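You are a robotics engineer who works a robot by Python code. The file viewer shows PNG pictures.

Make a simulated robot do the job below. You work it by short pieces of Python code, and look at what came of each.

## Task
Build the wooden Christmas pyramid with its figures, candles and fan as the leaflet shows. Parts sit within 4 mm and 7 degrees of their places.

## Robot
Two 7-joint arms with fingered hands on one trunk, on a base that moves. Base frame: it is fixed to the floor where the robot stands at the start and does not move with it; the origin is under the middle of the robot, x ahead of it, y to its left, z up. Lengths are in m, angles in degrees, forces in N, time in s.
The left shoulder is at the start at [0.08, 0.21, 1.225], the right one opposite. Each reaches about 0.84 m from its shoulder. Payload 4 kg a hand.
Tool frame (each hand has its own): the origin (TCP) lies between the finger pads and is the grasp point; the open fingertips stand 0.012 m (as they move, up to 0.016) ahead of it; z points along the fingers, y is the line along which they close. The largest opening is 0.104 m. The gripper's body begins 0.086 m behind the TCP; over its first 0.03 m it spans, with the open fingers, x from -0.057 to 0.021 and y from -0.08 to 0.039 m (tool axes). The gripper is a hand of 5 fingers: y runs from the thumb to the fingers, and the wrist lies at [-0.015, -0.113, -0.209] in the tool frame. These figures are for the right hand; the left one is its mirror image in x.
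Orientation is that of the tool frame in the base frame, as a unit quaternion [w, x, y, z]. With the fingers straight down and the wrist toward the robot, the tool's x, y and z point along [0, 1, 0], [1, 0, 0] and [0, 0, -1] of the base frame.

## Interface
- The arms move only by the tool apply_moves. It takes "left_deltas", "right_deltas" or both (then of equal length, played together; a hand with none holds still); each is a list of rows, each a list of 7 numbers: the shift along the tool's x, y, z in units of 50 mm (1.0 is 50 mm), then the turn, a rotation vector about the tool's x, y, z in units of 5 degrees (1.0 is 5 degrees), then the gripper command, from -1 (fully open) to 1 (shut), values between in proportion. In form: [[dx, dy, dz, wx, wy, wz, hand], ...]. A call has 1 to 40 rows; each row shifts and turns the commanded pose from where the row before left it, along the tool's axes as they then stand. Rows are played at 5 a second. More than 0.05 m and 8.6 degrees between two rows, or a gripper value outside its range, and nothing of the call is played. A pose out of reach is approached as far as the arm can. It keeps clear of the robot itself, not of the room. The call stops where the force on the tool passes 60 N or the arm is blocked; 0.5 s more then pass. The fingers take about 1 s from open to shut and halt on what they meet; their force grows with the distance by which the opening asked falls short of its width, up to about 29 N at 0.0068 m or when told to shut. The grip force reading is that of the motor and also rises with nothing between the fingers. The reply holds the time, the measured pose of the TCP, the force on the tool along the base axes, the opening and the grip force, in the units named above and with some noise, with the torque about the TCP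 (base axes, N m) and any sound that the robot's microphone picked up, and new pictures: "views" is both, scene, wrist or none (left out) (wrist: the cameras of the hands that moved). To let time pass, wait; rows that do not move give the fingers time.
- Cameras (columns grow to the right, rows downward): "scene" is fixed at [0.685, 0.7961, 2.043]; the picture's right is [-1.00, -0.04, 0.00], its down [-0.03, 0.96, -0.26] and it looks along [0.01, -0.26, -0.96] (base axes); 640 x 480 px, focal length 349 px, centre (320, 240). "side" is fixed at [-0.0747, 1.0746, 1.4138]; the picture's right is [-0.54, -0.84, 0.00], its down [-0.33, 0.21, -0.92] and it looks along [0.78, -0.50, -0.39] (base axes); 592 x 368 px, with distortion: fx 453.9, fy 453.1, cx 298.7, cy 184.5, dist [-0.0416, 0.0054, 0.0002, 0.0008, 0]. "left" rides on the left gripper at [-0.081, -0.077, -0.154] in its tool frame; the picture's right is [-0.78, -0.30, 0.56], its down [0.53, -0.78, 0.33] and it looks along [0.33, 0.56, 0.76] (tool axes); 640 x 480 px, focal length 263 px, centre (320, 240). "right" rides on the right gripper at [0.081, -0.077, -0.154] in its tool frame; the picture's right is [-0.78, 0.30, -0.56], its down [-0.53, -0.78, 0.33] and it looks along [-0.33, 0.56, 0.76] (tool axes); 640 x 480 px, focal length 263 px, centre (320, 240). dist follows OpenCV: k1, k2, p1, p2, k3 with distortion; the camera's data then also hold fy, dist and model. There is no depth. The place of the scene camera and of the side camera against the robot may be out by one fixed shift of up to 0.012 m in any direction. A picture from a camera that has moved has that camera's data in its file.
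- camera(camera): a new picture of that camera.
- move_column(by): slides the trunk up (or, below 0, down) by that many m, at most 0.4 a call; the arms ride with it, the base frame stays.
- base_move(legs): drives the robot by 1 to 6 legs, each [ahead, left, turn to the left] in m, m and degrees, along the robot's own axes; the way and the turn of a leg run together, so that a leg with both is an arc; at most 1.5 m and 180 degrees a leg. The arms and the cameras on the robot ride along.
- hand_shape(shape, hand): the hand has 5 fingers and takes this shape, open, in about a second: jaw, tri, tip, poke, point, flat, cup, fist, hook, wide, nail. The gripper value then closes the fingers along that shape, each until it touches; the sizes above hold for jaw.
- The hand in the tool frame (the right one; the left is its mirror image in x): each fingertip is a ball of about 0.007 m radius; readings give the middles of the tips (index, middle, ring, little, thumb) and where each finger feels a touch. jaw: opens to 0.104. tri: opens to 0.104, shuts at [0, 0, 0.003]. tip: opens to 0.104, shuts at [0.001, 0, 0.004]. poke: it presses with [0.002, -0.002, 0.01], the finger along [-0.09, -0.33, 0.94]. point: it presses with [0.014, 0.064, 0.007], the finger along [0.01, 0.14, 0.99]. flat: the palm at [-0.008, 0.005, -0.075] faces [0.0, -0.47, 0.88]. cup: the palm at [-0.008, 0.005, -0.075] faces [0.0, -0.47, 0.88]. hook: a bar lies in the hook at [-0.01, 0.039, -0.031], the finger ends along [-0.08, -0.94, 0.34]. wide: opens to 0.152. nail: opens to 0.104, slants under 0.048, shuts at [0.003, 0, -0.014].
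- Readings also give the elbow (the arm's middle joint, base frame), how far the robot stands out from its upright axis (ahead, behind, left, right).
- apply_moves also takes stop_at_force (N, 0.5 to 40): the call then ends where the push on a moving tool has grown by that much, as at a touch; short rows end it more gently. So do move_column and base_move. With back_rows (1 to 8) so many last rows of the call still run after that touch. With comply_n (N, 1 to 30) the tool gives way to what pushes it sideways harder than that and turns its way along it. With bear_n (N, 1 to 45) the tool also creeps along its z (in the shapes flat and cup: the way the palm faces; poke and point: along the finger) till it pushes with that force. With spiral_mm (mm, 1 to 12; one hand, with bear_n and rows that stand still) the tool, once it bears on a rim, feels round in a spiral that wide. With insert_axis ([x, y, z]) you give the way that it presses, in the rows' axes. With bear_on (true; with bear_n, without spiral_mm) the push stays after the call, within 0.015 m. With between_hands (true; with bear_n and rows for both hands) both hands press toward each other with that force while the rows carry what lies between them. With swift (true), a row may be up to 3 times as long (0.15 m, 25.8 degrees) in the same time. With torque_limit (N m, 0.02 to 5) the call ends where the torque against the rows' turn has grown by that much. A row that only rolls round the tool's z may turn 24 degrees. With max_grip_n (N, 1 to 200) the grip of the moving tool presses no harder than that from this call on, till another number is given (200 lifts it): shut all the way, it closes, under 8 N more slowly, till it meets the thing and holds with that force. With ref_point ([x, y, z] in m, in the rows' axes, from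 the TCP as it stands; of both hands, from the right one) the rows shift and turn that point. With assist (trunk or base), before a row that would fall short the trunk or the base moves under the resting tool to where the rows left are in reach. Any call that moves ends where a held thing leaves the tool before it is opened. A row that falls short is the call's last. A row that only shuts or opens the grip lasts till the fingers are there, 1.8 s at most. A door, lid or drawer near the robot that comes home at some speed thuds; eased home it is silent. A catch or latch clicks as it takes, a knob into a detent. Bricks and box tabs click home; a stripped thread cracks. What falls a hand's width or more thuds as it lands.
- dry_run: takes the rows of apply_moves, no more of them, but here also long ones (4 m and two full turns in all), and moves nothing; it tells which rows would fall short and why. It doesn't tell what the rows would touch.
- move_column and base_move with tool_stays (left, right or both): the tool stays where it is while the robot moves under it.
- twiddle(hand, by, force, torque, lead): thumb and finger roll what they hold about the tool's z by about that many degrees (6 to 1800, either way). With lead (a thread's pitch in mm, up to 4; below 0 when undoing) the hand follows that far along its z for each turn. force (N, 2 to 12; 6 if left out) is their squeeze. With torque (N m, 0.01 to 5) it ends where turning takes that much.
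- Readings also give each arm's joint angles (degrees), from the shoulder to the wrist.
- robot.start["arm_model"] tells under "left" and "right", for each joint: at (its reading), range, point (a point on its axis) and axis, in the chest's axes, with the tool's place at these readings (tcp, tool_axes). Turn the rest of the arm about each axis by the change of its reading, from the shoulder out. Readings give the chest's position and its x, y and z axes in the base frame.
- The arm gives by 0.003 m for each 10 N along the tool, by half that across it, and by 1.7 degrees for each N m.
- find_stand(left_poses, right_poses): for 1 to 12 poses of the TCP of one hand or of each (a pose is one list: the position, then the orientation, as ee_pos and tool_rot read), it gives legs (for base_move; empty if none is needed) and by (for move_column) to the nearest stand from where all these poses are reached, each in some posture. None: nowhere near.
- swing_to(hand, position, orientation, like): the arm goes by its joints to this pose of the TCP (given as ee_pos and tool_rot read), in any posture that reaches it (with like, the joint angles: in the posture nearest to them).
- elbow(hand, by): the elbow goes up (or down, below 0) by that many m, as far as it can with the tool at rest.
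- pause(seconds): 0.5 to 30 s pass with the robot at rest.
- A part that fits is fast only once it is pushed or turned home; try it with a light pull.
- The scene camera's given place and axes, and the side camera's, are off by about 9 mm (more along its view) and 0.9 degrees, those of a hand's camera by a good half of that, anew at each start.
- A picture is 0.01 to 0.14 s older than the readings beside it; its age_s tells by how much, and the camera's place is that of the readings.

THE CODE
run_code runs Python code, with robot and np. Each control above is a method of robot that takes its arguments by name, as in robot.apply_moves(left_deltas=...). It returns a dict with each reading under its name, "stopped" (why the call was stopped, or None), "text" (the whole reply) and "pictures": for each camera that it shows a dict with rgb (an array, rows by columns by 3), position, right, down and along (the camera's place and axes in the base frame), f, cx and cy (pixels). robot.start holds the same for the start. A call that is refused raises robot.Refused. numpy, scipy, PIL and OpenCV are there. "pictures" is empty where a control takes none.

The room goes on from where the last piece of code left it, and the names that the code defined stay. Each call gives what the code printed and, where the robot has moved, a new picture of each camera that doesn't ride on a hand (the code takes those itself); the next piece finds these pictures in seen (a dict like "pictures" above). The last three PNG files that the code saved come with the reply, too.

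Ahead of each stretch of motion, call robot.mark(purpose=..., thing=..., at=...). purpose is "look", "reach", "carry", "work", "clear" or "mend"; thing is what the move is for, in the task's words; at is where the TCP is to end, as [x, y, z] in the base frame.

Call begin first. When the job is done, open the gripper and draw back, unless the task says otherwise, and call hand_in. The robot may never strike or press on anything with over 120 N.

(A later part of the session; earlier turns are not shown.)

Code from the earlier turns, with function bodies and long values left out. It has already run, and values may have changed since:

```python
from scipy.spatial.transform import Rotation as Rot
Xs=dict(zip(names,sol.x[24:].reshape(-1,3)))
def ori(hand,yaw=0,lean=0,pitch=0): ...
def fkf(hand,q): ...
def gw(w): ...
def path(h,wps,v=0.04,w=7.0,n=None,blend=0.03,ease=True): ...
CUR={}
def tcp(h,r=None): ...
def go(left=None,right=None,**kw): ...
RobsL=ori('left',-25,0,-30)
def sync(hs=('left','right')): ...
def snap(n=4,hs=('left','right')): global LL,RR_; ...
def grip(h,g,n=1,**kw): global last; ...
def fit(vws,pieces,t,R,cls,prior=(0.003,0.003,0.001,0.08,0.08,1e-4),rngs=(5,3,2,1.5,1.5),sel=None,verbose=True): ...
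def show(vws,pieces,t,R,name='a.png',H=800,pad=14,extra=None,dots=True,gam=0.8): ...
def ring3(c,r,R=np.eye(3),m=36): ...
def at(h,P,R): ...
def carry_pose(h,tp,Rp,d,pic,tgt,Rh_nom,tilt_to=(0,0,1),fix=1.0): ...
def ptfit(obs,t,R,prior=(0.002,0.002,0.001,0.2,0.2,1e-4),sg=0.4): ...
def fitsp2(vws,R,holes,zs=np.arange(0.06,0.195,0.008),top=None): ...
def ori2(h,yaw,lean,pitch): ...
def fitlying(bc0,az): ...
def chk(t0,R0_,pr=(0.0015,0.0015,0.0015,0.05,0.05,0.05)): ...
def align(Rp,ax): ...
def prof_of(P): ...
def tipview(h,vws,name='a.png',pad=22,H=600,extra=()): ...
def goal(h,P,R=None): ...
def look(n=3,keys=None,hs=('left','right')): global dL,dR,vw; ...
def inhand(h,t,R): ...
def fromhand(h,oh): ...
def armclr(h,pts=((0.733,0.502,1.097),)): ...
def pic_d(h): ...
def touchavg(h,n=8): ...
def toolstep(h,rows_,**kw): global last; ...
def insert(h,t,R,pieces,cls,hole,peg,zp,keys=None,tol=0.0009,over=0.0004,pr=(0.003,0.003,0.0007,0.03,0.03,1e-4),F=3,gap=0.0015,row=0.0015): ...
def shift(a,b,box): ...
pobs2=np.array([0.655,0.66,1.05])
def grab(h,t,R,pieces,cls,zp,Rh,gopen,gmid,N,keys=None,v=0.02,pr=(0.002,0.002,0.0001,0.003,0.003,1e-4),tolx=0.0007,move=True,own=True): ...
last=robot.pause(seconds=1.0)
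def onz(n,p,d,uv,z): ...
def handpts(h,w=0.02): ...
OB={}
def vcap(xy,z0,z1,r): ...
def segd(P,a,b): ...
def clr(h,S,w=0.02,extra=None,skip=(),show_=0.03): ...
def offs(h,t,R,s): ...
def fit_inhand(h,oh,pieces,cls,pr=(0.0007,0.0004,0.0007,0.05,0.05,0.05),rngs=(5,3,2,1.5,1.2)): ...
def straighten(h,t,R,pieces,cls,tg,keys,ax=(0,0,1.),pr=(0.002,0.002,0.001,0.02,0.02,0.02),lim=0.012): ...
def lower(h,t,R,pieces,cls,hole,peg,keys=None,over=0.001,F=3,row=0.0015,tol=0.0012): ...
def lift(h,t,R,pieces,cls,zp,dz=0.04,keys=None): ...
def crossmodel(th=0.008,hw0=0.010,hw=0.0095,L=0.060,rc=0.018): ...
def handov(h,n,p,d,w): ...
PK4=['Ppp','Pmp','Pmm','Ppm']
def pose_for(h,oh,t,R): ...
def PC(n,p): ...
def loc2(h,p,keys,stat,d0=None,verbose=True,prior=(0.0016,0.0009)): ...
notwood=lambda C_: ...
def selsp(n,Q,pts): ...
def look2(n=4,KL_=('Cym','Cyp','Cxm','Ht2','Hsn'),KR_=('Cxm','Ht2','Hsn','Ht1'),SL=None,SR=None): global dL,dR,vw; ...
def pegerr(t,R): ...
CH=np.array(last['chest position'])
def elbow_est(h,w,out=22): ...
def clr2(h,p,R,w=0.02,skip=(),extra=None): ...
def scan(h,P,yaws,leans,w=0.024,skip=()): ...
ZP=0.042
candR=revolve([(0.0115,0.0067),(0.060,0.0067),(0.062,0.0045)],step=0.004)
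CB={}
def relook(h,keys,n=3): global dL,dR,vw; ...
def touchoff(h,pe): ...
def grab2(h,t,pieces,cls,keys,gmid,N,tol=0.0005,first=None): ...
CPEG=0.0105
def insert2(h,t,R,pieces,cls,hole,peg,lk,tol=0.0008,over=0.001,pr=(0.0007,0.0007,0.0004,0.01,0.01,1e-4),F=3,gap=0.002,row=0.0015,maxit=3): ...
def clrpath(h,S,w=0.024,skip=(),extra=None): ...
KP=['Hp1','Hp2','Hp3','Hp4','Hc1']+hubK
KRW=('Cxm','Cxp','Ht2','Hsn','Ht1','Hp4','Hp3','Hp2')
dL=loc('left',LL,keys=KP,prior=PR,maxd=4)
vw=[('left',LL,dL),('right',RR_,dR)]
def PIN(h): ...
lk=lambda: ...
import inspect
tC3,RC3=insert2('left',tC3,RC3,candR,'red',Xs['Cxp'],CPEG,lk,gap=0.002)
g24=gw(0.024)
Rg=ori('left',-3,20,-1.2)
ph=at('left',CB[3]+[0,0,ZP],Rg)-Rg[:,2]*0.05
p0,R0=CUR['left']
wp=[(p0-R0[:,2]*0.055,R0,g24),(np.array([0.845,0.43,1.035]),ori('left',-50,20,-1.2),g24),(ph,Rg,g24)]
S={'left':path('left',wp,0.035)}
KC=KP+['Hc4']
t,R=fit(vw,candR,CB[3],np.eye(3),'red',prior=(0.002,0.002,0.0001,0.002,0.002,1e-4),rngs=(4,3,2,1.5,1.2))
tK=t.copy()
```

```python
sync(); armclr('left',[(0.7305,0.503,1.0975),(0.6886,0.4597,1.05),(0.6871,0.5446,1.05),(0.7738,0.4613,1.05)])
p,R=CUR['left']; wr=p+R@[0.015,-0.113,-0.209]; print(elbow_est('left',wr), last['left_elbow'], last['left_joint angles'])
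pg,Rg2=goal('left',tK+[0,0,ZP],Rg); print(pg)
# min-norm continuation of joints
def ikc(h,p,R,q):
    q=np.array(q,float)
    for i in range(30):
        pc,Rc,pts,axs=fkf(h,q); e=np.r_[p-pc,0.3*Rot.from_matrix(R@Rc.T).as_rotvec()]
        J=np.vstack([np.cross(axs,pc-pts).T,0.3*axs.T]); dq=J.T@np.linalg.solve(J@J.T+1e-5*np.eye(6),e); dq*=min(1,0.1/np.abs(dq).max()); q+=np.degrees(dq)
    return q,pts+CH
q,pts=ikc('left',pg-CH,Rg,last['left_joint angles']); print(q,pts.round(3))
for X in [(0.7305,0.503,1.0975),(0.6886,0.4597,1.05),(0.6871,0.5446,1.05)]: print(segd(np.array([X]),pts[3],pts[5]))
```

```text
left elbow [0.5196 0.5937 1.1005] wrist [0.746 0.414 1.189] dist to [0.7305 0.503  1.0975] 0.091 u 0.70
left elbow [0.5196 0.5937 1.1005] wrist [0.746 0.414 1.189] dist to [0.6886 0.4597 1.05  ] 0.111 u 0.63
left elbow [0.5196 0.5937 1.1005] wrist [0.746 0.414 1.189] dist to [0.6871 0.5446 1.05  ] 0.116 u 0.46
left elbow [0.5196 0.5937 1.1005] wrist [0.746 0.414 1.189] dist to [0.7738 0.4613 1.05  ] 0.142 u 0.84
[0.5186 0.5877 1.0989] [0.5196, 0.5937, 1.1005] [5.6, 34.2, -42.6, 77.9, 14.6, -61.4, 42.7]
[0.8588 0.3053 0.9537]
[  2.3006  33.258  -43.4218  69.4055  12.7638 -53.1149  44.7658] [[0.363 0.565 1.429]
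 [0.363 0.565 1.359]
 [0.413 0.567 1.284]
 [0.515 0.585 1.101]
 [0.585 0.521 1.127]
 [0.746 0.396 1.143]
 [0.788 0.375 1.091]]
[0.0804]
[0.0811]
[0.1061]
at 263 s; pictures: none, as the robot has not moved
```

```python
pg,Rg2=goal('left',tK+[0,0,ZP],Rg)
go(left=[(pg,Rg2,g24)],v=0.02,stop_at_force=None) if False else go(left=[(pg,Rg2,g24)],v=0.02)
sync(); armclr('left',[(0.7305,0.503,1.0975),(0.6886,0.4597,1.05)])
v=relook('left',KC); t,R=fit(v,candR,tK,np.eye(3),'red',prior=(0.002,0.002,0.0001,0.002,0.002,1e-4),rngs=(3,2,1.5,1.2)); q,pe,a,sa=offs('left',t,R,0); show(v,candR,t,R,pad=40)
```

```text
left t 264.0 p [0.8598 0.3043 0.9523] F [0.3, 0.6, -0.2] T [0.02, 0.0, 0.0] w 0.027 gf 0.1 q [  3  33 -45  70  12 -54  46]
  > left joints allow a turn about the tool's z of: [100.0, -100.0]
left elbow [0.5146 0.5889 1.1009] wrist [0.746 0.395 1.141] dist to [0.7305 0.503  1.0975] 0.08 u 0.72
left elbow [0.5146 0.5889 1.1009] wrist [0.746 0.395 1.141] dist to [0.6886 0.4597 1.05  ] 0.08 u 0.68
left loc ['Hp1', 'Hp2', 'Hc1'] rms 0.11 tcp shift mm [-0.04 -1.23  0.78] rot [-0. -0. -0.]
fit t [0.8593 0.3027 0.9076] tilt(deg x,y) [0.   0.01] yaw 0.00 sd [0.27 0.11 0.1 ] [0.11 0.11 0.01] n [62] bias [0.14]
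axis in tool [-0.343  0.02  -0.939] pinch at s=41.7 mm y -0.69 perp -0.79 perp dir [-0.94  0.    0.34]
at 264 s; pictures: scene, side, a.png
```

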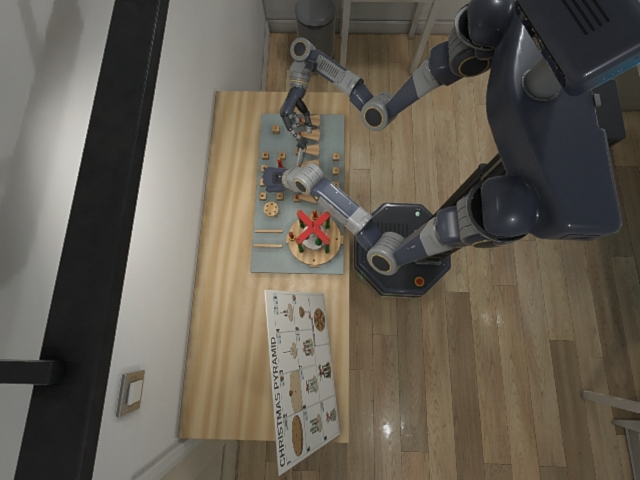

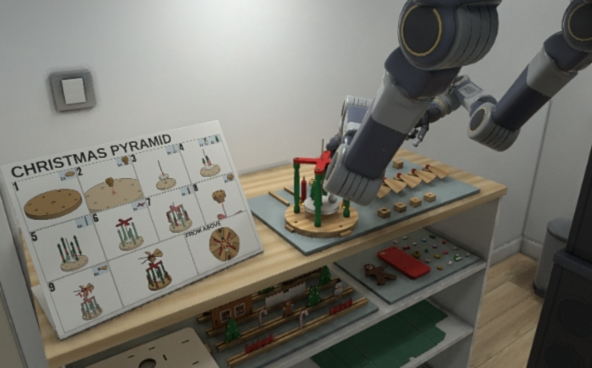

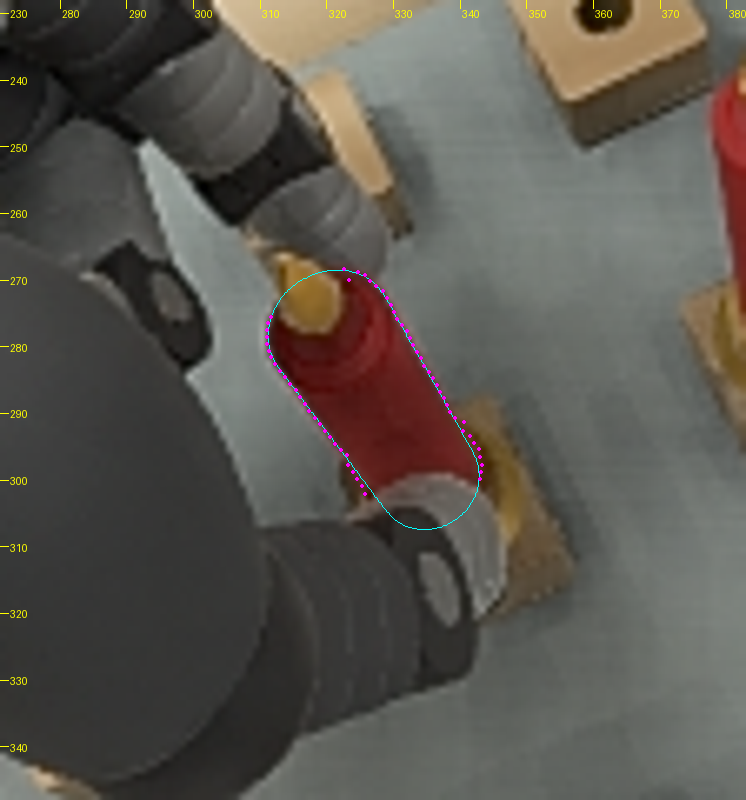

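```python
def PIN(h): return np.array([-0.00075,-0.0003,0.004]) if h=='right' else np.array([-0.0002,0.0002,0.004])
tK,RK=grab2('left',t,candR,'red',KC,gw(0.019),7,first=True)
```

```text
axis in tool [-0.343  0.02  -0.939] pinch at s=41.8 mm y -0.69 perp -1.15 perp dir [-0.94  0.    0.34]
left t 264.6 p [0.8588 0.306  0.9536] F [0.1, 0.6, 0.6] T [0.02, 0.01, 0.03] w 0.0222 gf 2.5 q [  3  33 -45  71  12 -54  46]
  > left joints allow a turn about the tool's z of: [100.0, -100.0]
left loc ['Hc1', 'H0'] rms 0.02 tcp shift mm [-1.88  0.67  4.72] rot [-0. -0.  0.]
fit t [0.8597 0.3051 0.9076] tilt(deg x,y) [-0.    0.03] yaw 0.00 sd [0.27 0.11 0.1 ] [0.11 0.11 0.01] n [59] bias [0.4]
axis in tool [-0.344  0.021 -0.939] pinch at s=47.0 mm y 2.58 perp -0.12 perp dir [-0.94  0.    0.34]
left t 265.3 p [0.8608 0.3057 0.9541] F [0.1, -0.2, -0.7] T [0.0, -0.03, 0.01] w 0.0189 gf 0.1 q [  3  33 -44  70  12 -54  46]
  > left joints allow a turn about the tool's z of: [100.0, -100.0]
left loc ['Hp1', 'H0'] rms 0.18 tcp shift mm [-3.57  0.15  4.88] rot [-0.02 -0.01  0.04]
fit t [0.8578 0.3052 0.9076] tilt(deg x,y) [-0.01  0.01] yaw 0.00 sd [0.32 0.12 0.1 ] [0.11 0.11 0.01] n [51] bias [0.42]
axis in tool [-0.345  0.021 -0.938] pinch at s=47.7 mm y 0.32 perp -0.98 perp dir [-0.94  0.    0.35]
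left t 265.9 p [0.8613 0.3069 0.9531] F [0.3, -0.1, -0.9] T [-0.02, -0.03, 0.04] w 0.0197 gf 0.0 q [  3  33 -44  70  12 -54  46]
  > left joints allow a turn about the tool's z of: [100.0, -100.0]
left loc ['Hp1', 'H0'] rms 0.19 tcp shift mm [-3.75 -0.32  5.09] rot [-0.03 -0.01  0.04]
fit t [0.8576 0.3051 0.9076] tilt(deg x,y) [-0.    0.01] yaw 0.00 sd [0.27 0.11 0.1 ] [0.11 0.11 0.01] n [56] bias [0.41]
axis in tool [-0.345  0.021 -0.938] pinch at s=46.9 mm y -0.16 perp -0.06 perp dir [-0.94  0.    0.35]
left t 267.4 p [0.8612 0.3069 0.9531] F [-0.4, 0.0, -0.1] T [0.03, -0.01, -0.01] w 0.0122 gf 7.1 q [  3  33 -44  70  12 -54  46]
  > left_mean force: [0.06, 0.16, -0.09]
  > left_touch: [[0.0003, 0.0068, 0.0027], -, -, -, [-0.0005, -0.0078, 0.0033]]
  > right_mean force: [0.08, -0.37, 0.0]
  > left joints allow a turn about the tool's z of: [100.0, -100.0]
  tips [[-0.0012, 0.0106, 0.0038], [0.0001, -0.0126, 0.0026]]
left loc ['Hp1', 'Hp2', 'Hc1'] rms 0.22 tcp shift mm [ 0.01 -1.85  0.47] rot [ 0.   -0.01 -0.02]
fit t [0.8575 0.3052 0.9076] tilt(deg x,y) [-0.85  0.82] yaw 0.01 sd [0.38 0.38 0.2 ] [0.57 0.56 0.01] n [9] bias [-0.17]
axis in tool [-0.332  0.003 -0.943] pinch at s=42.2 mm y -4.61 perp -2.12 perp dir [-0.94  0.    0.33]
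touch says perp -0.89
at 267 s; pictures: scene, side, a.png
```

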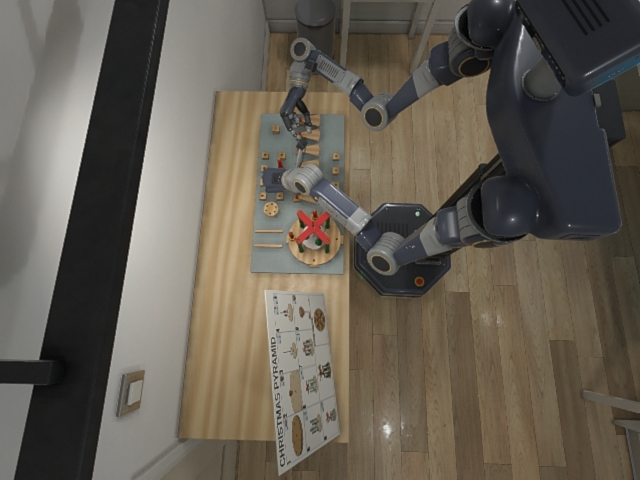

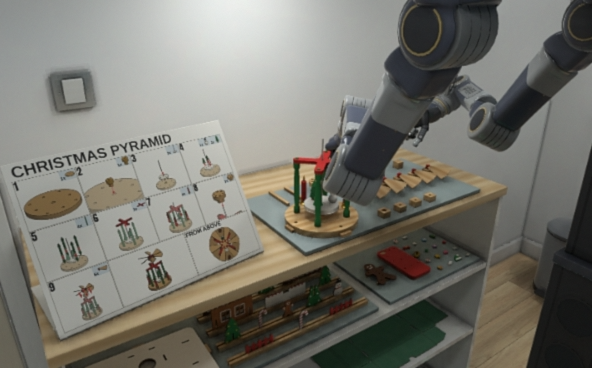

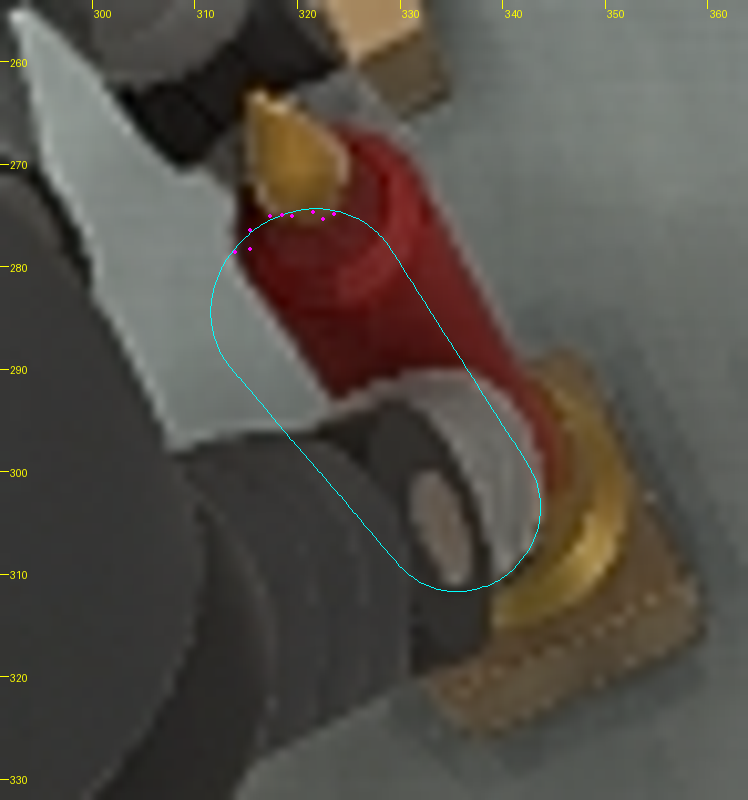

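```python
KC=['Hp1','Hp2','Hp3','Hp4','Hc1','Hc4']
v=relook('left',KC,4)
tK,RK=fit(v,candR,np.array([0.8594,0.3029,0.9076]),np.eye(3),'red',prior=(0.0005,0.0005,0.0002,0.02,0.02,1e-4),rngs=(4,3,2,1.5,1.2)); q,pe,a,sa=offs('left',tK,RK,0); touchoff('left',pe); show(v,candR,tK,RK,pad=20)
sync(); oh=inhand('left',tK,RK)
# plan the carry
RgP=ori('left',0,22,-1.2)
pP,RP=carry_pose('left',tK,RK,dL,LL,Xs['Cyp']+[0,0,CPEG+0.005],RgP); print(pP)
p0,R0=CUR['left']; print(p0)
```

```text
left loc ['Hp1', 'Hp2', 'Hc1'] rms 0.21 tcp shift mm [ 0.02 -1.85  0.46] rot [ 0.   -0.01 -0.02]
fit t [0.8597 0.3026 0.9076] tilt(deg x,y) [ 1.74 -0.09] yaw 0.00 sd [0.45 0.25 0.2 ] [0.29 0.52 0.01] n [55] bias [0.24]
axis in tool [-0.345  0.049 -0.937] pinch at s=42.3 mm y -0.41 perp 0.98 perp dir [-0.94  0.    0.35]
touch says perp -0.89
[0.7291 0.5815 0.9685]
[0.8612 0.3069 0.9531]
at 267 s; pictures: a.png
```

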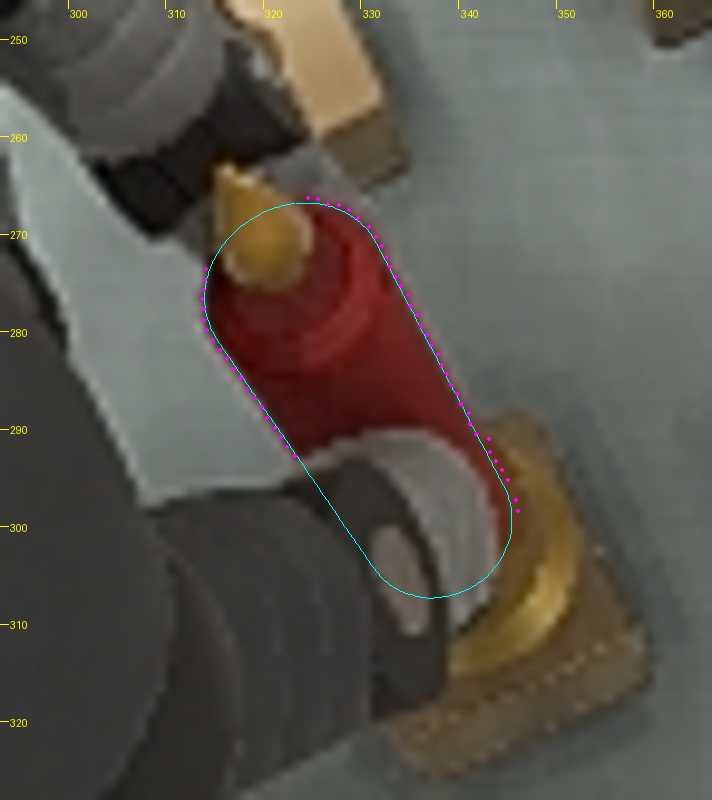

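```python
def extra_for(oh,zs=np.linspace(-0.0105,0.075,14),r=0.0105): 
    return (np.array([oh[0]+oh[1][:,2]*z for z in zs]),np.array([r if 0<=z<=0.012 else (0.004 if z<0 else 0.007) for z in zs]))
ex=extra_for(oh); print(oh[0])
OB.pop('cand3',None)
p1=p0+[0,0,0.04]
def pathfrom(h,p,R,wps,v=0.025):
    sv=dict(last); 
    global tcp
    t_=tcp
    tcp=lambda hh,r=None:(p,R)
    try: return path(h,wps,v)
    finally: tcp=t_
for wp in ([(np.array([0.85,0.40,1.08]),R0,1),(np.array([0.83,0.54,1.09]),RP,1),(np.array([0.75,0.605,1.06]),RP,1),(pP+[0,0.012,0.04],RP,1),(pP,RP,1)],
           [(np.array([0.84,0.40,1.11]),R0,1),(np.array([0.795,0.53,1.135]),RP,1),(np.array([0.735,0.595,1.11]),RP,1),(pP+[0,0.008,0.04],RP,1),(pP,RP,1)],
           [(np.array([0.76,0.34,1.04]),R0,1),(np.array([0.62,0.42,1.03]),RP,1),(np.array([0.62,0.58,1.01]),RP,1),(pP+[0,0.012,0.025],RP,1),(pP,RP,1)]):
    S=pathfrom('left',p1,R0,wp); clrpath('left',S,0.013,extra=ex)
```

```text
[ 0.0135 -0.0023  0.044 ]
left [(43, 'cand2'), (51, 'rod'), (59, 'rod'), (68, 'rod'), (69, 'crossB'), (63, 'crossB'), (55, 'crossB'), (48, 'crossB'), (44, 'crossB'), (47, 'Cxp'), (45, 'crossA'), (31, 'crossA'), (17, 'crossA'), (8, 'crossA'), (16, 'crossA'), (31, 'leafle'), (30, 'leafle'), (30, 'leafle'), (27, 'leafle'), (25, 'leafle'), (24, 'Ppp')]
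left [(41, 'cand2'), (54, 'rod'), (63, 'rod'), (74, 'rod'), (82, 'crossB'), (81, 'crossB'), (67, 'crossB'), (53, 'crossB'), (40, 'crossB'), (34, 'crossB'), (38, 'crossB'), (40, 'crossA'), (25, 'crossA'), (14, 'crossA'), (18, 'crossA'), (31, 'crossA'), (36, 'crossA'), (38, 'crossA'), (32, 'crossA'), (30, 'crossA'), (28, 'crossA'), (26, 'leafle'), (24, 'Ppp')]
left [(39, 'cand2'), (52, 'cand2'), (63, 'crossB'), (61, 'crossB'), (54, 'crossB'), (44, 'crossB'), (35, 'crossB'), (32, 'crossA'), (16, 'crossA'), (8, 'crossA'), (10, 'crossA'), (19, 'crossA'), (20, 'crossA'), (20, 'crossA'), (19, 'crossB'), (17, 'crossB'), (12, 'crossB'), (18, 'crossB'), (23, 'crossB'), (24, 'crossB'), (23, 'Pmp'), (25, 'Pmp'), (31, 'Pmp'), (24, 'leafle'), (24, 'Ppp')]
at 267 s; pictures: none, as the robot has not moved
```

```python
robot.mark(purpose='carry',thing='candle',at=pP.round(4).tolist())
go(left=[(p0+[0,0,0.04],R0,1.0)],v=0.015)
look(4,KC+['H0','H1','H2','H3','H4','H5'])
sync()
t,R=fit(vw,candR,*fromhand('left',oh),'red',prior=(0.001,0.001,0.0007,0.03,0.03,1e-4),rngs=(4,3,2,1.5,1.2)); q,pe,a,sa=offs('left',t,R,0); touchoff('left',pe); show(vw,candR,t,R,pad=30)
```

```text
left t 268.8 p [0.8614 0.3059 0.9926] F [0.0, -0.9, 0.0] T [-0.04, -0.02, -0.04] w 0.0122 gf 6.9 q [  3  36 -43  75  14 -60  46]
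  > left_touch: [[-0.0007, 0.0077, 0.0032], -, -, -, [-0.0012, -0.0072, 0.0026]]
  > left joints allow a turn about the tool's z of: [110.0, -100.0]
left loc ['Hp1', 'Hp2', 'Hc1', 'H4', 'H5'] rms 0.16 tcp shift mm [-0.44  0.24  1.87] rot [-0.01 -0.    0.01]
right loc ['Hp3', 'Hp4', 'Hc4'] rms 0.11 tcp shift mm [ 1.   -0.87 -0.12] rot [-0. -0.  0.]
fit t [0.8603 0.3031 0.9477] tilt(deg x,y) [1.85 0.68] yaw 0.03 sd [0.32 0.25 0.28] [0.3  0.41 0.01] n [59, 77] bias [ 0.19 -0.05]
axis in tool [-0.334  0.051 -0.941] pinch at s=43.1 mm y 0.50 perp 0.88 perp dir [-0.94  0.    0.33]
touch says perp 0.50
at 269 s; pictures: scene, side, a.png
```

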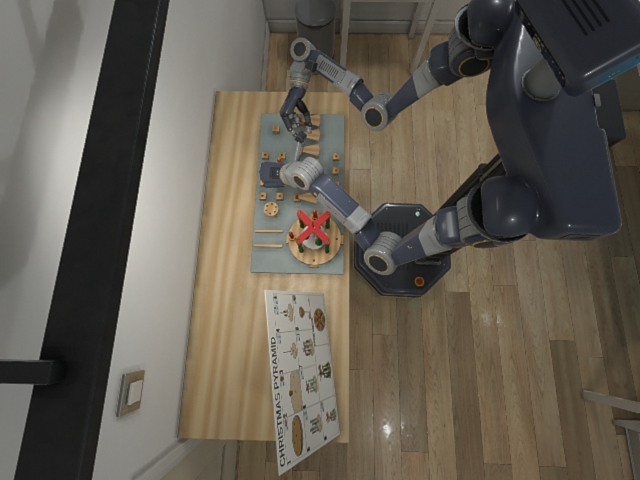

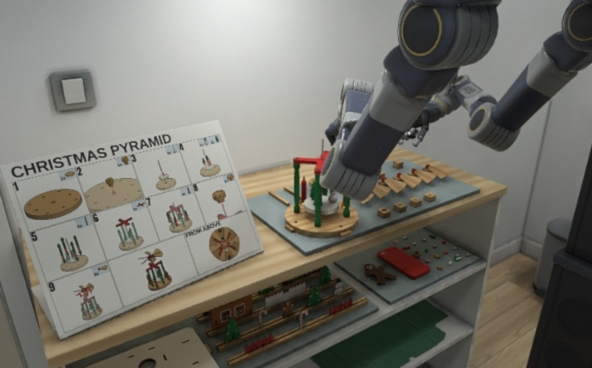

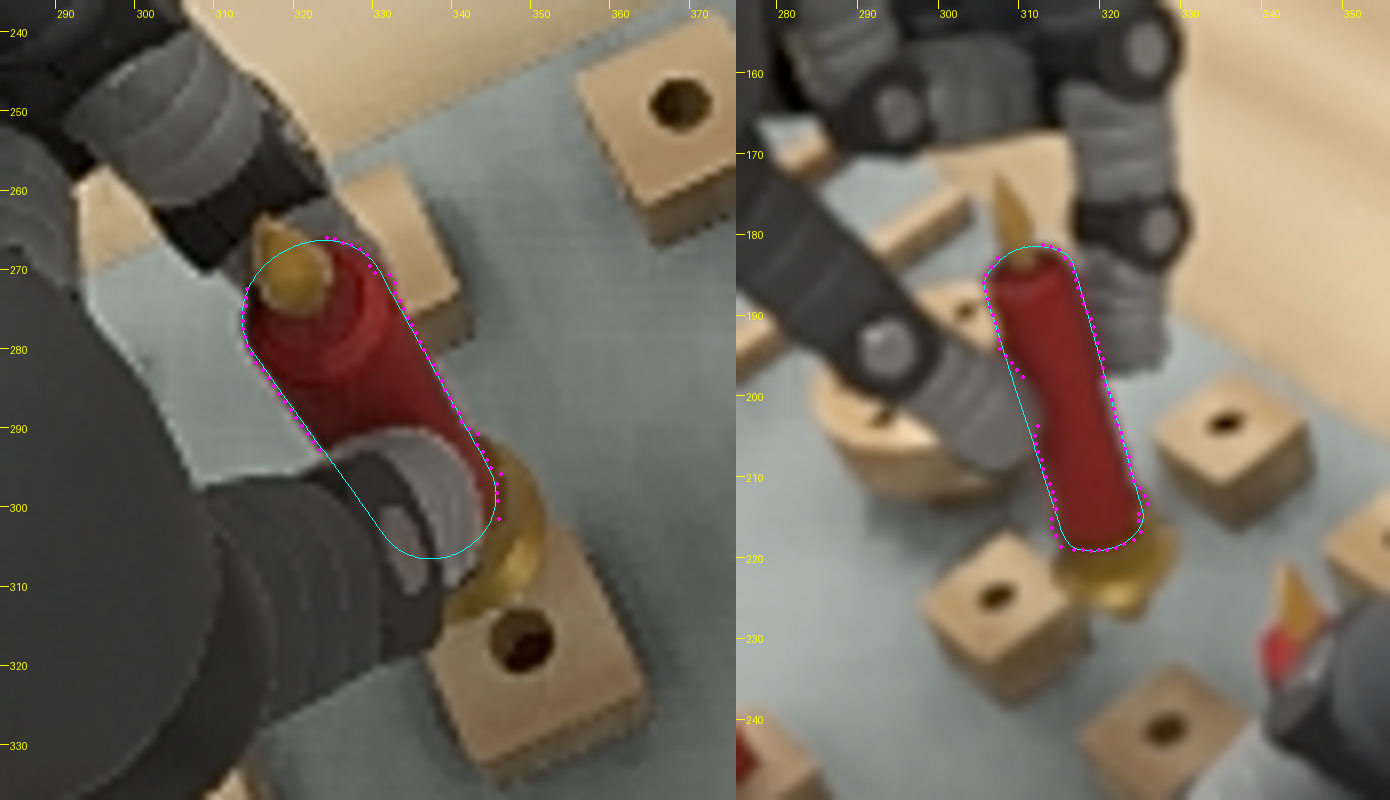

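```python
tK,RK=t,R; oh=inhand('left',tK,RK); ex=extra_for(oh); p0,R0=CUR['left']
pP,RP=carry_pose('left',tK,RK,dL,LL,Xs['Cyp']+[0,0,CPEG+0.010],RgP); print(pP)
wp=[(np.array([0.845,0.40,1.10]),R0,1),(np.array([0.805,0.54,1.14]),RP,1),(np.array([0.74,0.603,1.115]),RP,1),(pP+[0,0.008,0.04],RP,1),(pP,RP,1)]
S=go(left=wp,v=0.025,dry=True); clrpath('left',S['left'],0.013,extra=ex)
assert min(clr2('left',s[0],s[1],0.013,(),ex)[0] for s in S['left'])>0.018
r=go(left=wp,v=0.025); print(r['stopped'])
sync(); KL3=('Cyp','Cxm','Ht2','Hsn','Ht1'); look2(4,KL3,KRW)
t,R=fit(vw,candR,*fromhand('left',oh),'red',prior=(0.0007,0.0007,0.0005,0.02,0.02,1e-4),rngs=(3,2,1.5,1.2)); q,pe,a,sa=offs('left',t,R,0); touchoff('left',pe); show(vw,candR,t,R,pad=50,extra=[ring3(Xs['Cyp'],0.004,np.eye(3))])
print('peg tip - hole',(t-CPEG*R[:,2]-Xs['Cyp'])*1000)
```

```text
[0.7287 0.5793 0.9729]
23 rows; every row is in reach
left fingertips at the last pose, as now bent (base frame): [[0.741, 0.578, 0.971], [0.725, 0.607, 1.027], [0.722, 0.626, 1.028], [0.721, 0.639, 1.029], [0.716, 0.58, 0.972]]
left [(41, 'cand2'), (53, 'rod'), (62, 'rod'), (72, 'rod'), (78, 'crossB'), (77, 'crossB'), (64, 'crossB'), (50, 'crossB'), (42, 'crossB'), (41, 'crossB'), (50, 'crossB'), (42, 'crossA'), (30, 'crossA'), (22, 'crossA'), (25, 'crossA'), (36, 'crossA'), (40, 'crossA'), (39, 'crossA'), (34, 'crossA'), (29, 'crossA'), (25, 'crossA'), (24, 'crossA'), (22, 'Ppp')]
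left t 273.8 p [0.7285 0.5803 0.9746] F [-0.2, 0.3, -0.7] T [-0.01, 0.01, -0.01] w 0.0122 gf 6.9 q [ 52  -1 -29 107  30 -74 -16]
  > left_touch: [[-0.0004, 0.0068, 0.0022], -, -, -, [0.0, -0.0072, 0.0037]]
  > left joints allow a turn about the tool's z of: [190.0, -90.0]
None
left loc ['Cxm', 'Ppp', 'Pmp', 'Pmm'] rms 1.3 sd tcp shift mm [-0.66 -0.51  0.57] rot [-0.01  0.   -0.02]
right loc ['Cxm', 'Ht2', 'Hsn', 'Ht1', 'Hp4', 'Hp3', 'Pmm', 'Ppm'] rms 0.9 sd tcp shift mm [ 0.24 -1.65  1.01] rot [-0.03 -0.05  0.11]
fit t [0.7286 0.5781 0.9287] tilt(deg x,y) [-0.22 -0.65] yaw 1.99 sd [0.51 0.27 0.43] [0.32 0.56 0.01] n [53, 24] bias [ 0.15 -0.5 ]
axis in tool [-0.338  0.047 -0.94 ] pinch at s=42.8 mm y 0.18 perp 0.67 perp dir [-0.94  0.    0.34]
touch says perp -0.13
peg tip - hole [-0.552  1.107 10.67 ]
at 274 s; pictures: scene, side, a.png
```

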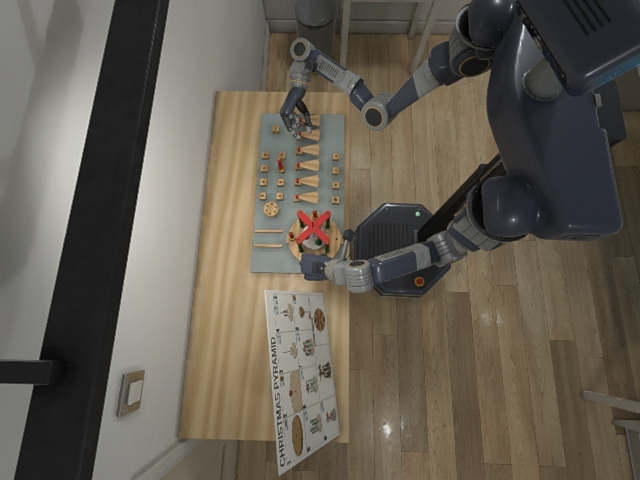

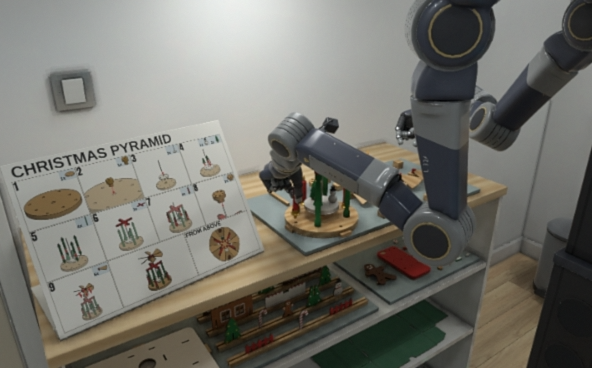

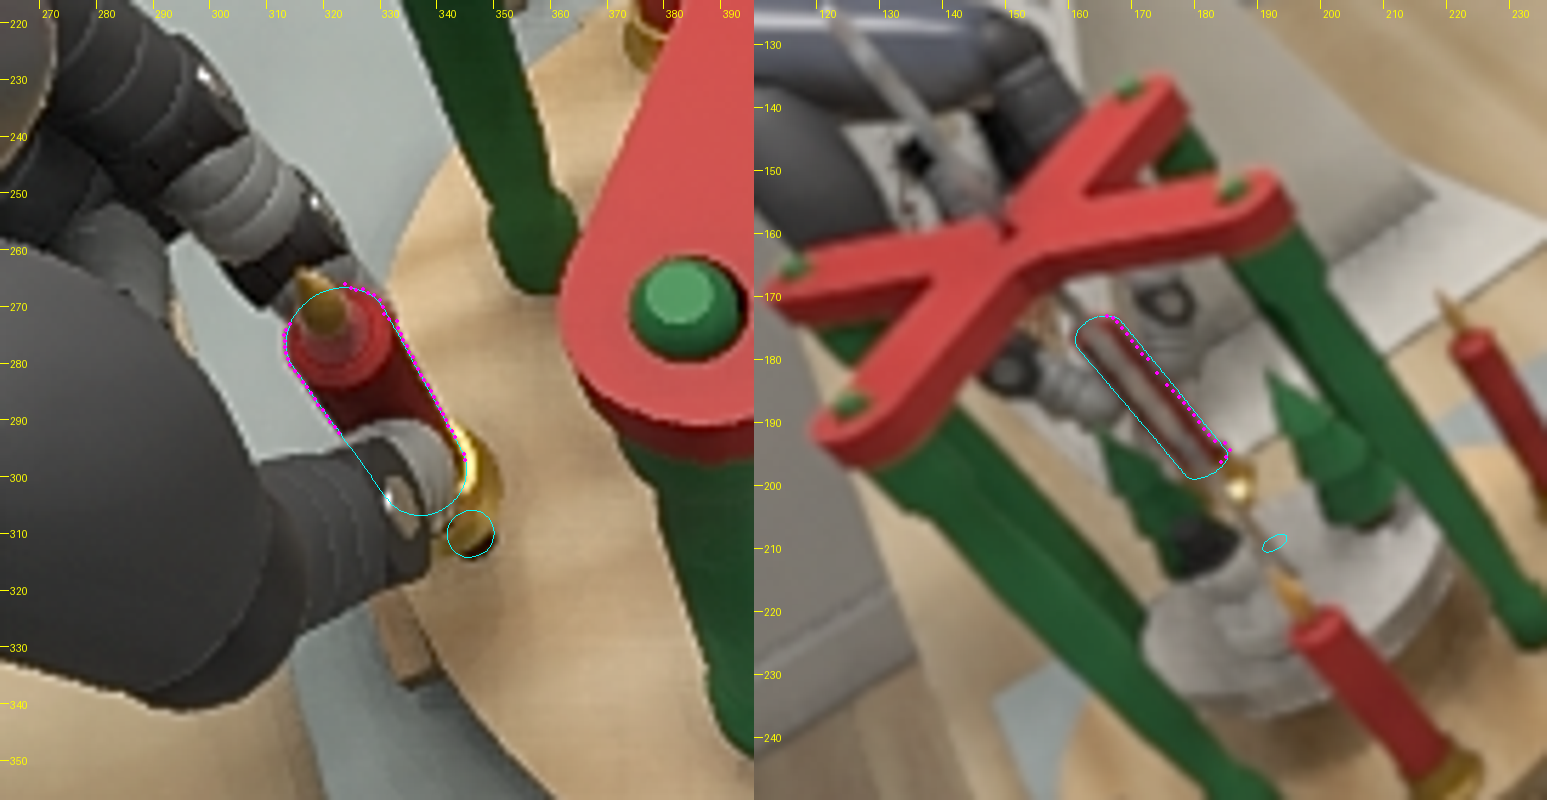

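```python
def lkL(keys=('Cxm','Ht2','Hsn','Ht1'),n=4):
    global dL,vw
    snap(n,('left',)); dL=loc2('left',LL,list(keys),PK4,dL); vw=[('left',LL,dL)]
lkL()
t,R=fit(vw,candR,*fromhand('left',oh),'red',prior=(0.0005,0.0005,0.0004,0.01,0.01,1e-4),rngs=(3,2,1.5,1.2))
print('peg tip - hole',(t-CPEG*R[:,2]-Xs['Cyp'])*1000)
tK,RK=insert2('left',t,R,candR,'red',Xs['Cyp'],CPEG,lkL,gap=0.002)
```

```text
left loc ['Cxm', 'Ppp', 'Pmp', 'Pmm'] rms 1.4 sd tcp shift mm [-0.67 -0.48  0.74] rot [-0.01  0.   -0.02]
fit t [0.7286 0.5781 0.9286] tilt(deg x,y) [ 0.05 -0.52] yaw 1.99 sd [0.4  0.24 0.38] [0.28 0.42 0.01] n [52] bias [0.15]
peg tip - hole [-0.5353  1.0572 10.6044]
left t 274.4 p [0.7309 0.5807 0.9671] F [0.0, 0.6, -0.3] T [0.01, -0.03, 0.01] w 0.0122 gf 6.7 q [ 51  -2 -29 106  30 -73 -17]
  > left_touch: [[0.0003, 0.0068, 0.0031], -, -, -, [-0.0003, -0.0071, 0.0028]]
  > left joints allow a turn about the tool's z of: [190.0, -90.0]
left loc ['Ppp', 'Pmp', 'Pmm'] rms 1.3 sd tcp shift mm [-1.96 -1.85  0.06] rot [-0.01  0.01  0.  ]
fit t [0.7298 0.5773 0.9204] tilt(deg x,y) [-0.02 -0.75] yaw 2.02 sd [0.48 0.25 0.39] [0.3  0.46 0.01] n [51] bias [0.19]
peg tip - hole [0.6359 0.3241 2.436 ]
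left t 276.8 p [0.7293 0.5787 0.9527] F [0.5, 0.4, 0.0] T [-0.01, 0.01, 0.0] w 0.0122 gf 6.8 q [ 51  -3 -29 104  30 -71 -19]
  > left_touch: [[-0.0006, 0.0069, 0.003], -, -, -, [0.0008, -0.0071, 0.002]]
  > left joints allow a turn about the tool's z of: [180.0, -100.0]
stopped: None
left loc ['Cxm', 'Pmp', 'Pmm', 'Ppm'] rms 1.4 sd tcp shift mm [-0.84 -0.3   0.82] rot [-0.01  0.01  0.03]
fit t [0.7293 0.577  0.9069] tilt(deg x,y) [ 0.01 -0.93] yaw 2.05 sd [0.9 0.3 1.4] [0.36 1.14 0.01] n [55] bias [0.22]
shoulder - hole [ 0.1468 -0.1371 -0.564 ]
at 277 s; pictures: scene, side, a.png
```

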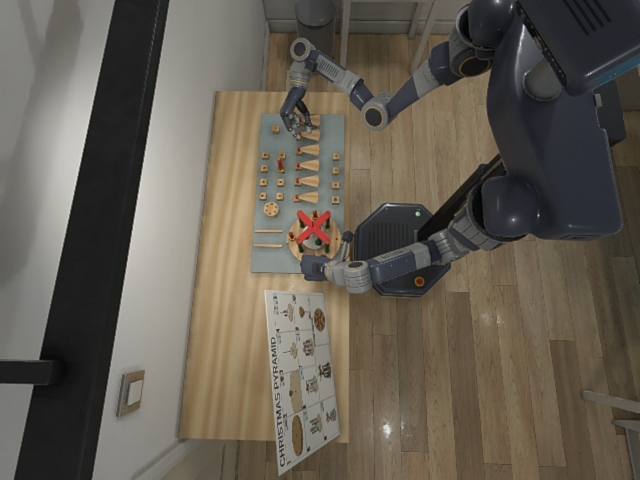

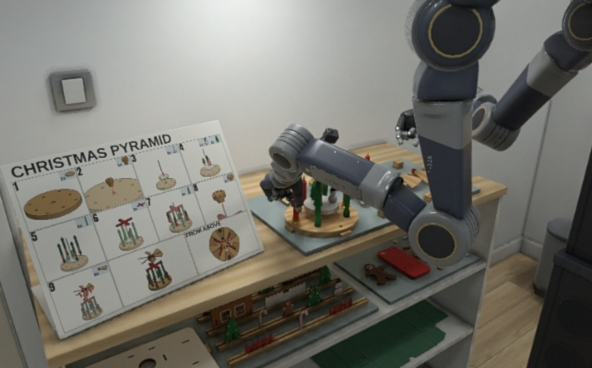

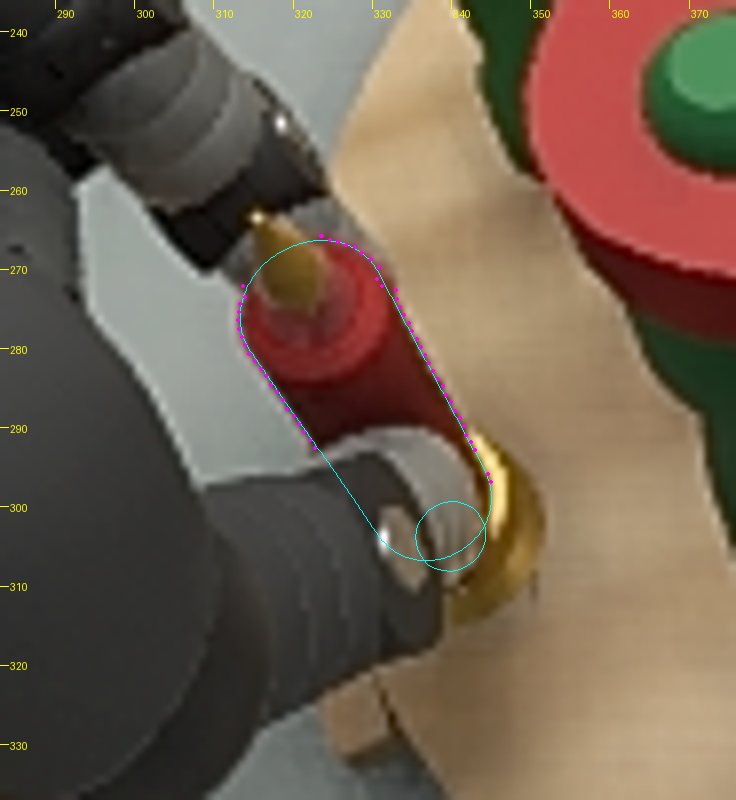

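```python
OB['Cyp']=vcap(Xs['Cyp'],0.9075,0.986,0.007)
print(pobs2,RobsL.round(3))
scan('right',CB[2]+[0,0,ZP],[60,75,90],[-35,-45,-50],skip=('cand2',))
scan('right',Xs['Cxm']+[0,0,ZP],[70,80,90,100],[-30,-40,-45,-50])
for R_,P in [(ori('right',90,-45,-1.2),CB[2]+[0,0,ZP]),(ori('right',90,-45,-1.2),Xs['Cxm']+[0,0,ZP])]:
    p=at('right',P,R_); Pp,Rr=handpts('right',0.024); Q=p+Pp@R_.T
    print('zmin',(Q[:,2]-Rr).min(),'cam',p+R_@[0.081,-0.077,-0.154],'wrist',p+R_@[-0.015,-0.113,-0.209])
    PL,RL_=handpts('left',0.024); QL=pobs2+PL@RobsL.T
    print('hand-hand',(np.linalg.norm(Q[:,None]-QL[None],axis=2)-Rr[:,None]-RL_[None]).min())
print('left cam',pobs2+RobsL@[-0.081,-0.077,-0.154])
```

```text
[0.655 0.66  1.05 ] [[ 0.423  0.785  0.453]
 [ 0.906 -0.366 -0.211]
 [ 0.     0.5   -0.866]]
 lean -35   60: 132 Cym     m 62  |   75: 128 Cym     m 54  |   90: 133 Cym     m 43 
 lean -45   60: 119 Cym     m 60  |   75: 119 Cym     m 62  |   90: 127 Cym     m 51 
 lean -50   60: 112 Cym     m 61  |   75: 116 Cym     m 61  |   90: 124 Cym     m 45 
 lean -30   70:   0 crossB  m 47  |   80:   2 Pmp     m 49  |   90:   7 Pmp     m 51  |  100:  12 Pmp     m 54 
 lean -40   70:   7 Pmp     m 45  |   80:  13 Pmp     m 47  |   90:  19 Pmp     m 50  |  100:  21 Pmm     m 52 
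 lean -45   70:  12 Pmp     m 45  |   80:  18 Pmp     m 47  |   90:  24 Pmp     m 49  |  100:  21 Pmm     m 51 
 lean -50   70:  18 Pmp     m 44  |   80:  21 Pmp     m 47  |   90:  24 Pmp     m 49  |  100:  22 Pmm     m 51 
zmin 0.9406483682272586 cam [0.6919 0.171  1.0024] wrist [0.7214 0.1339 1.1086]
hand-hand 0.35955905911939506
zmin 0.9405686063350492 cam [0.488  0.4216 1.0023] wrist [0.5175 0.3845 1.1085]
hand-hand 0.1020791953519273
left cam [0.4905 0.6473 1.1449]
at 277 s; pictures: none, as the robot has not moved
```

```python
sync(); p0,R0=CUR['left']
Rg=ori('right',90,-45,-1.2); ph=at('right',CB[2]+[0,0,ZP],Rg)-Rg[:,2]*0.05
wl=[(p0-R0[:,2]*0.06,R0,g24),(np.array([0.70,0.635,1.045]),R0,g24),(pobs2,RobsL,g24)]
wr=[(np.array([0.80,0.22,1.02]),ori('right',62,5),g24),(ph,Rg,g24)]
S=go(left=wl,right=wr,v=0.03,dry=True); clrpath('left',S['left']); clrpath('right',S['right']); clr('right',S['right'],0.024)
```

```text
17 rows; every row is in reach
left fingertips at the last pose, as now bent (base frame): [[0.664, 0.655, 1.052], [0.629, 0.681, 1.099], [0.632, 0.699, 1.104], [0.634, 0.711, 1.108], [0.645, 0.665, 1.041]]
right fingertips at the last pose, as now bent (base frame): [[0.824, 0.268, 0.985], [0.795, 0.244, 1.027], [0.8, 0.241, 1.044], [0.803, 0.24, 1.057], [0.823, 0.229, 0.985]]
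left [(3, 'Cyp'), (4, 'Cyp'), (7, 'Cyp'), (18, 'Cyp'), (32, 'Cyp'), (38, 'leafle'), (46, 'leafle'), (55, 'leafle'), (63, 'leafle'), (69, 'leafle'), (76, 'leafle'), (79, 'crossB'), (81, 'crossB'), (83, 'crossB'), (86, 'crossB'), (88, 'crossB'), (90, 'crossB')]
right [(74, 'cand2'), (70, 'cand2'), (66, 'cand2'), (62, 'cand2'), (58, 'cand2'), (55, 'cand2'), (52, 'cand2'), (48, 'cand2'), (44, 'cand2'), (40, 'cand2'), (36, 'cand2'), (33, 'cand2'), (30, 'cand2'), (28, 'cand2'), (26, 'cand2'), (25, 'cand2'), (25, 'cand2')]
zmin 0.9760; cand2 0.025 (row 16 at [0.001, 0.019, 0.004])
at 277 s; pictures: scene, side
```

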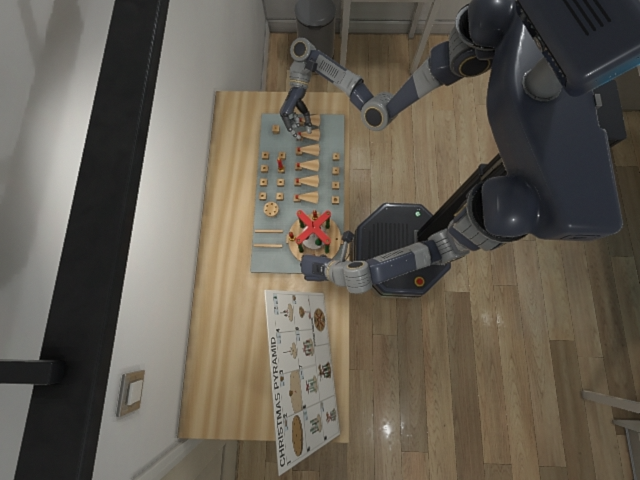

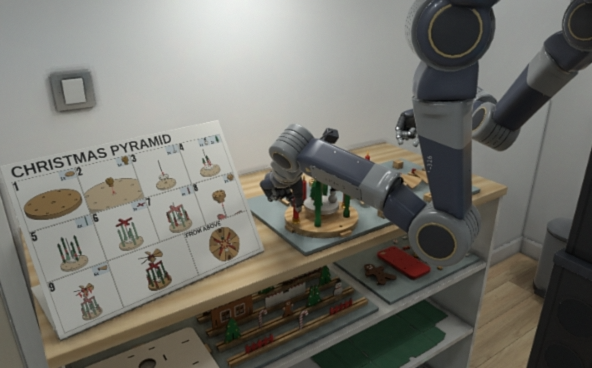

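```python
robot.mark(purpose='clear',thing='candle',at=pobs2.tolist())
grip('left',g24,1)
sync(); p0,R0=CUR['left']
wl=[(p0-R0[:,2]*0.06,R0,g24),(np.array([0.70,0.635,1.045]),R0,g24),(pobs2,RobsL,g24)]
robot.mark(purpose='reach',thing='candle',at=at('right',CB[2]+[0,0,ZP],Rg).round(4).tolist())
go(left=wl,right=wr,v=0.03); sync()
Xs['Hc3']=CB[3].copy()
KC=['Hp1','Hp2','Hp3','Hp4','Hc1','Hc4']
v=relook('right',KC,4)
t,R=fit(v,candR,CB[2],np.eye(3),'red',prior=(0.001,0.001,0.0001,0.002,0.002,1e-4),rngs=(4,3,2,1.5,1.2)); tK=t.copy()
show(v,candR,t,R,pad=90,extra=[ring3(Xs[k],0.004,np.eye(3)) for k in KC+['Hc3']])
snap(3,('left',)); from PIL import Image
Image.fromarray(np.clip(LL['rgb'],0,255).astype(np.uint8)).resize((1280,960),Image.LANCZOS).save('b.png')
```

```text
left t 278.1 p [0.7294 0.5788 0.9528] F [0.1, 0.5, -0.5] T [0.0, 0.01, 0.02] w 0.0259 gf 0.0 q [ 51  -3 -29 104  30 -71 -19]
  > left_mean force: [-0.06, 0.08, 0.08]
  > right_mean force: [-0.24, 0.08, -0.01]
  > left joints allow a turn about the tool's z of: [180.0, -100.0]
  tips [[-0.0001, 0.0191, 0.0042], [0.0, -0.0188, 0.0015]]
left t 282.6 p [0.6559 0.6605 1.0481] F [0.2, 0.2, -0.6] T [0.03, -0.02, 0.01] w 0.0264 gf 0.1 q [ 68  -8  -8 115  66 -93 -72]
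right t 282.6 p [0.8217 0.248  0.9874] F [-0.1, 0.0, -0.1] T [-0.01, 0.02, 0.0] w 0.0246 gf 0.1 q [ -14   11   19   92   42  -69 -115]
  > left joints allow a turn about the tool's z of: [240.0, -130.0]
  > right joints allow a turn about the tool's z of: [60.0, -220.0]
right loc ['Hp1', 'Hc1', 'Hc4'] rms 0.22 tcp shift mm [-0.18  0.23 -0.72] rot [ 0.01  0.   -0.02]
fit t [0.8604 0.251  0.9076] tilt(deg x,y) [-0.01  0.02] yaw 0.00 sd [0.36 0.16 0.1 ] [0.1  0.11 0.01] n [114] bias [-0.07]
at 283 s; pictures: scene, side, a.png, b.png
```

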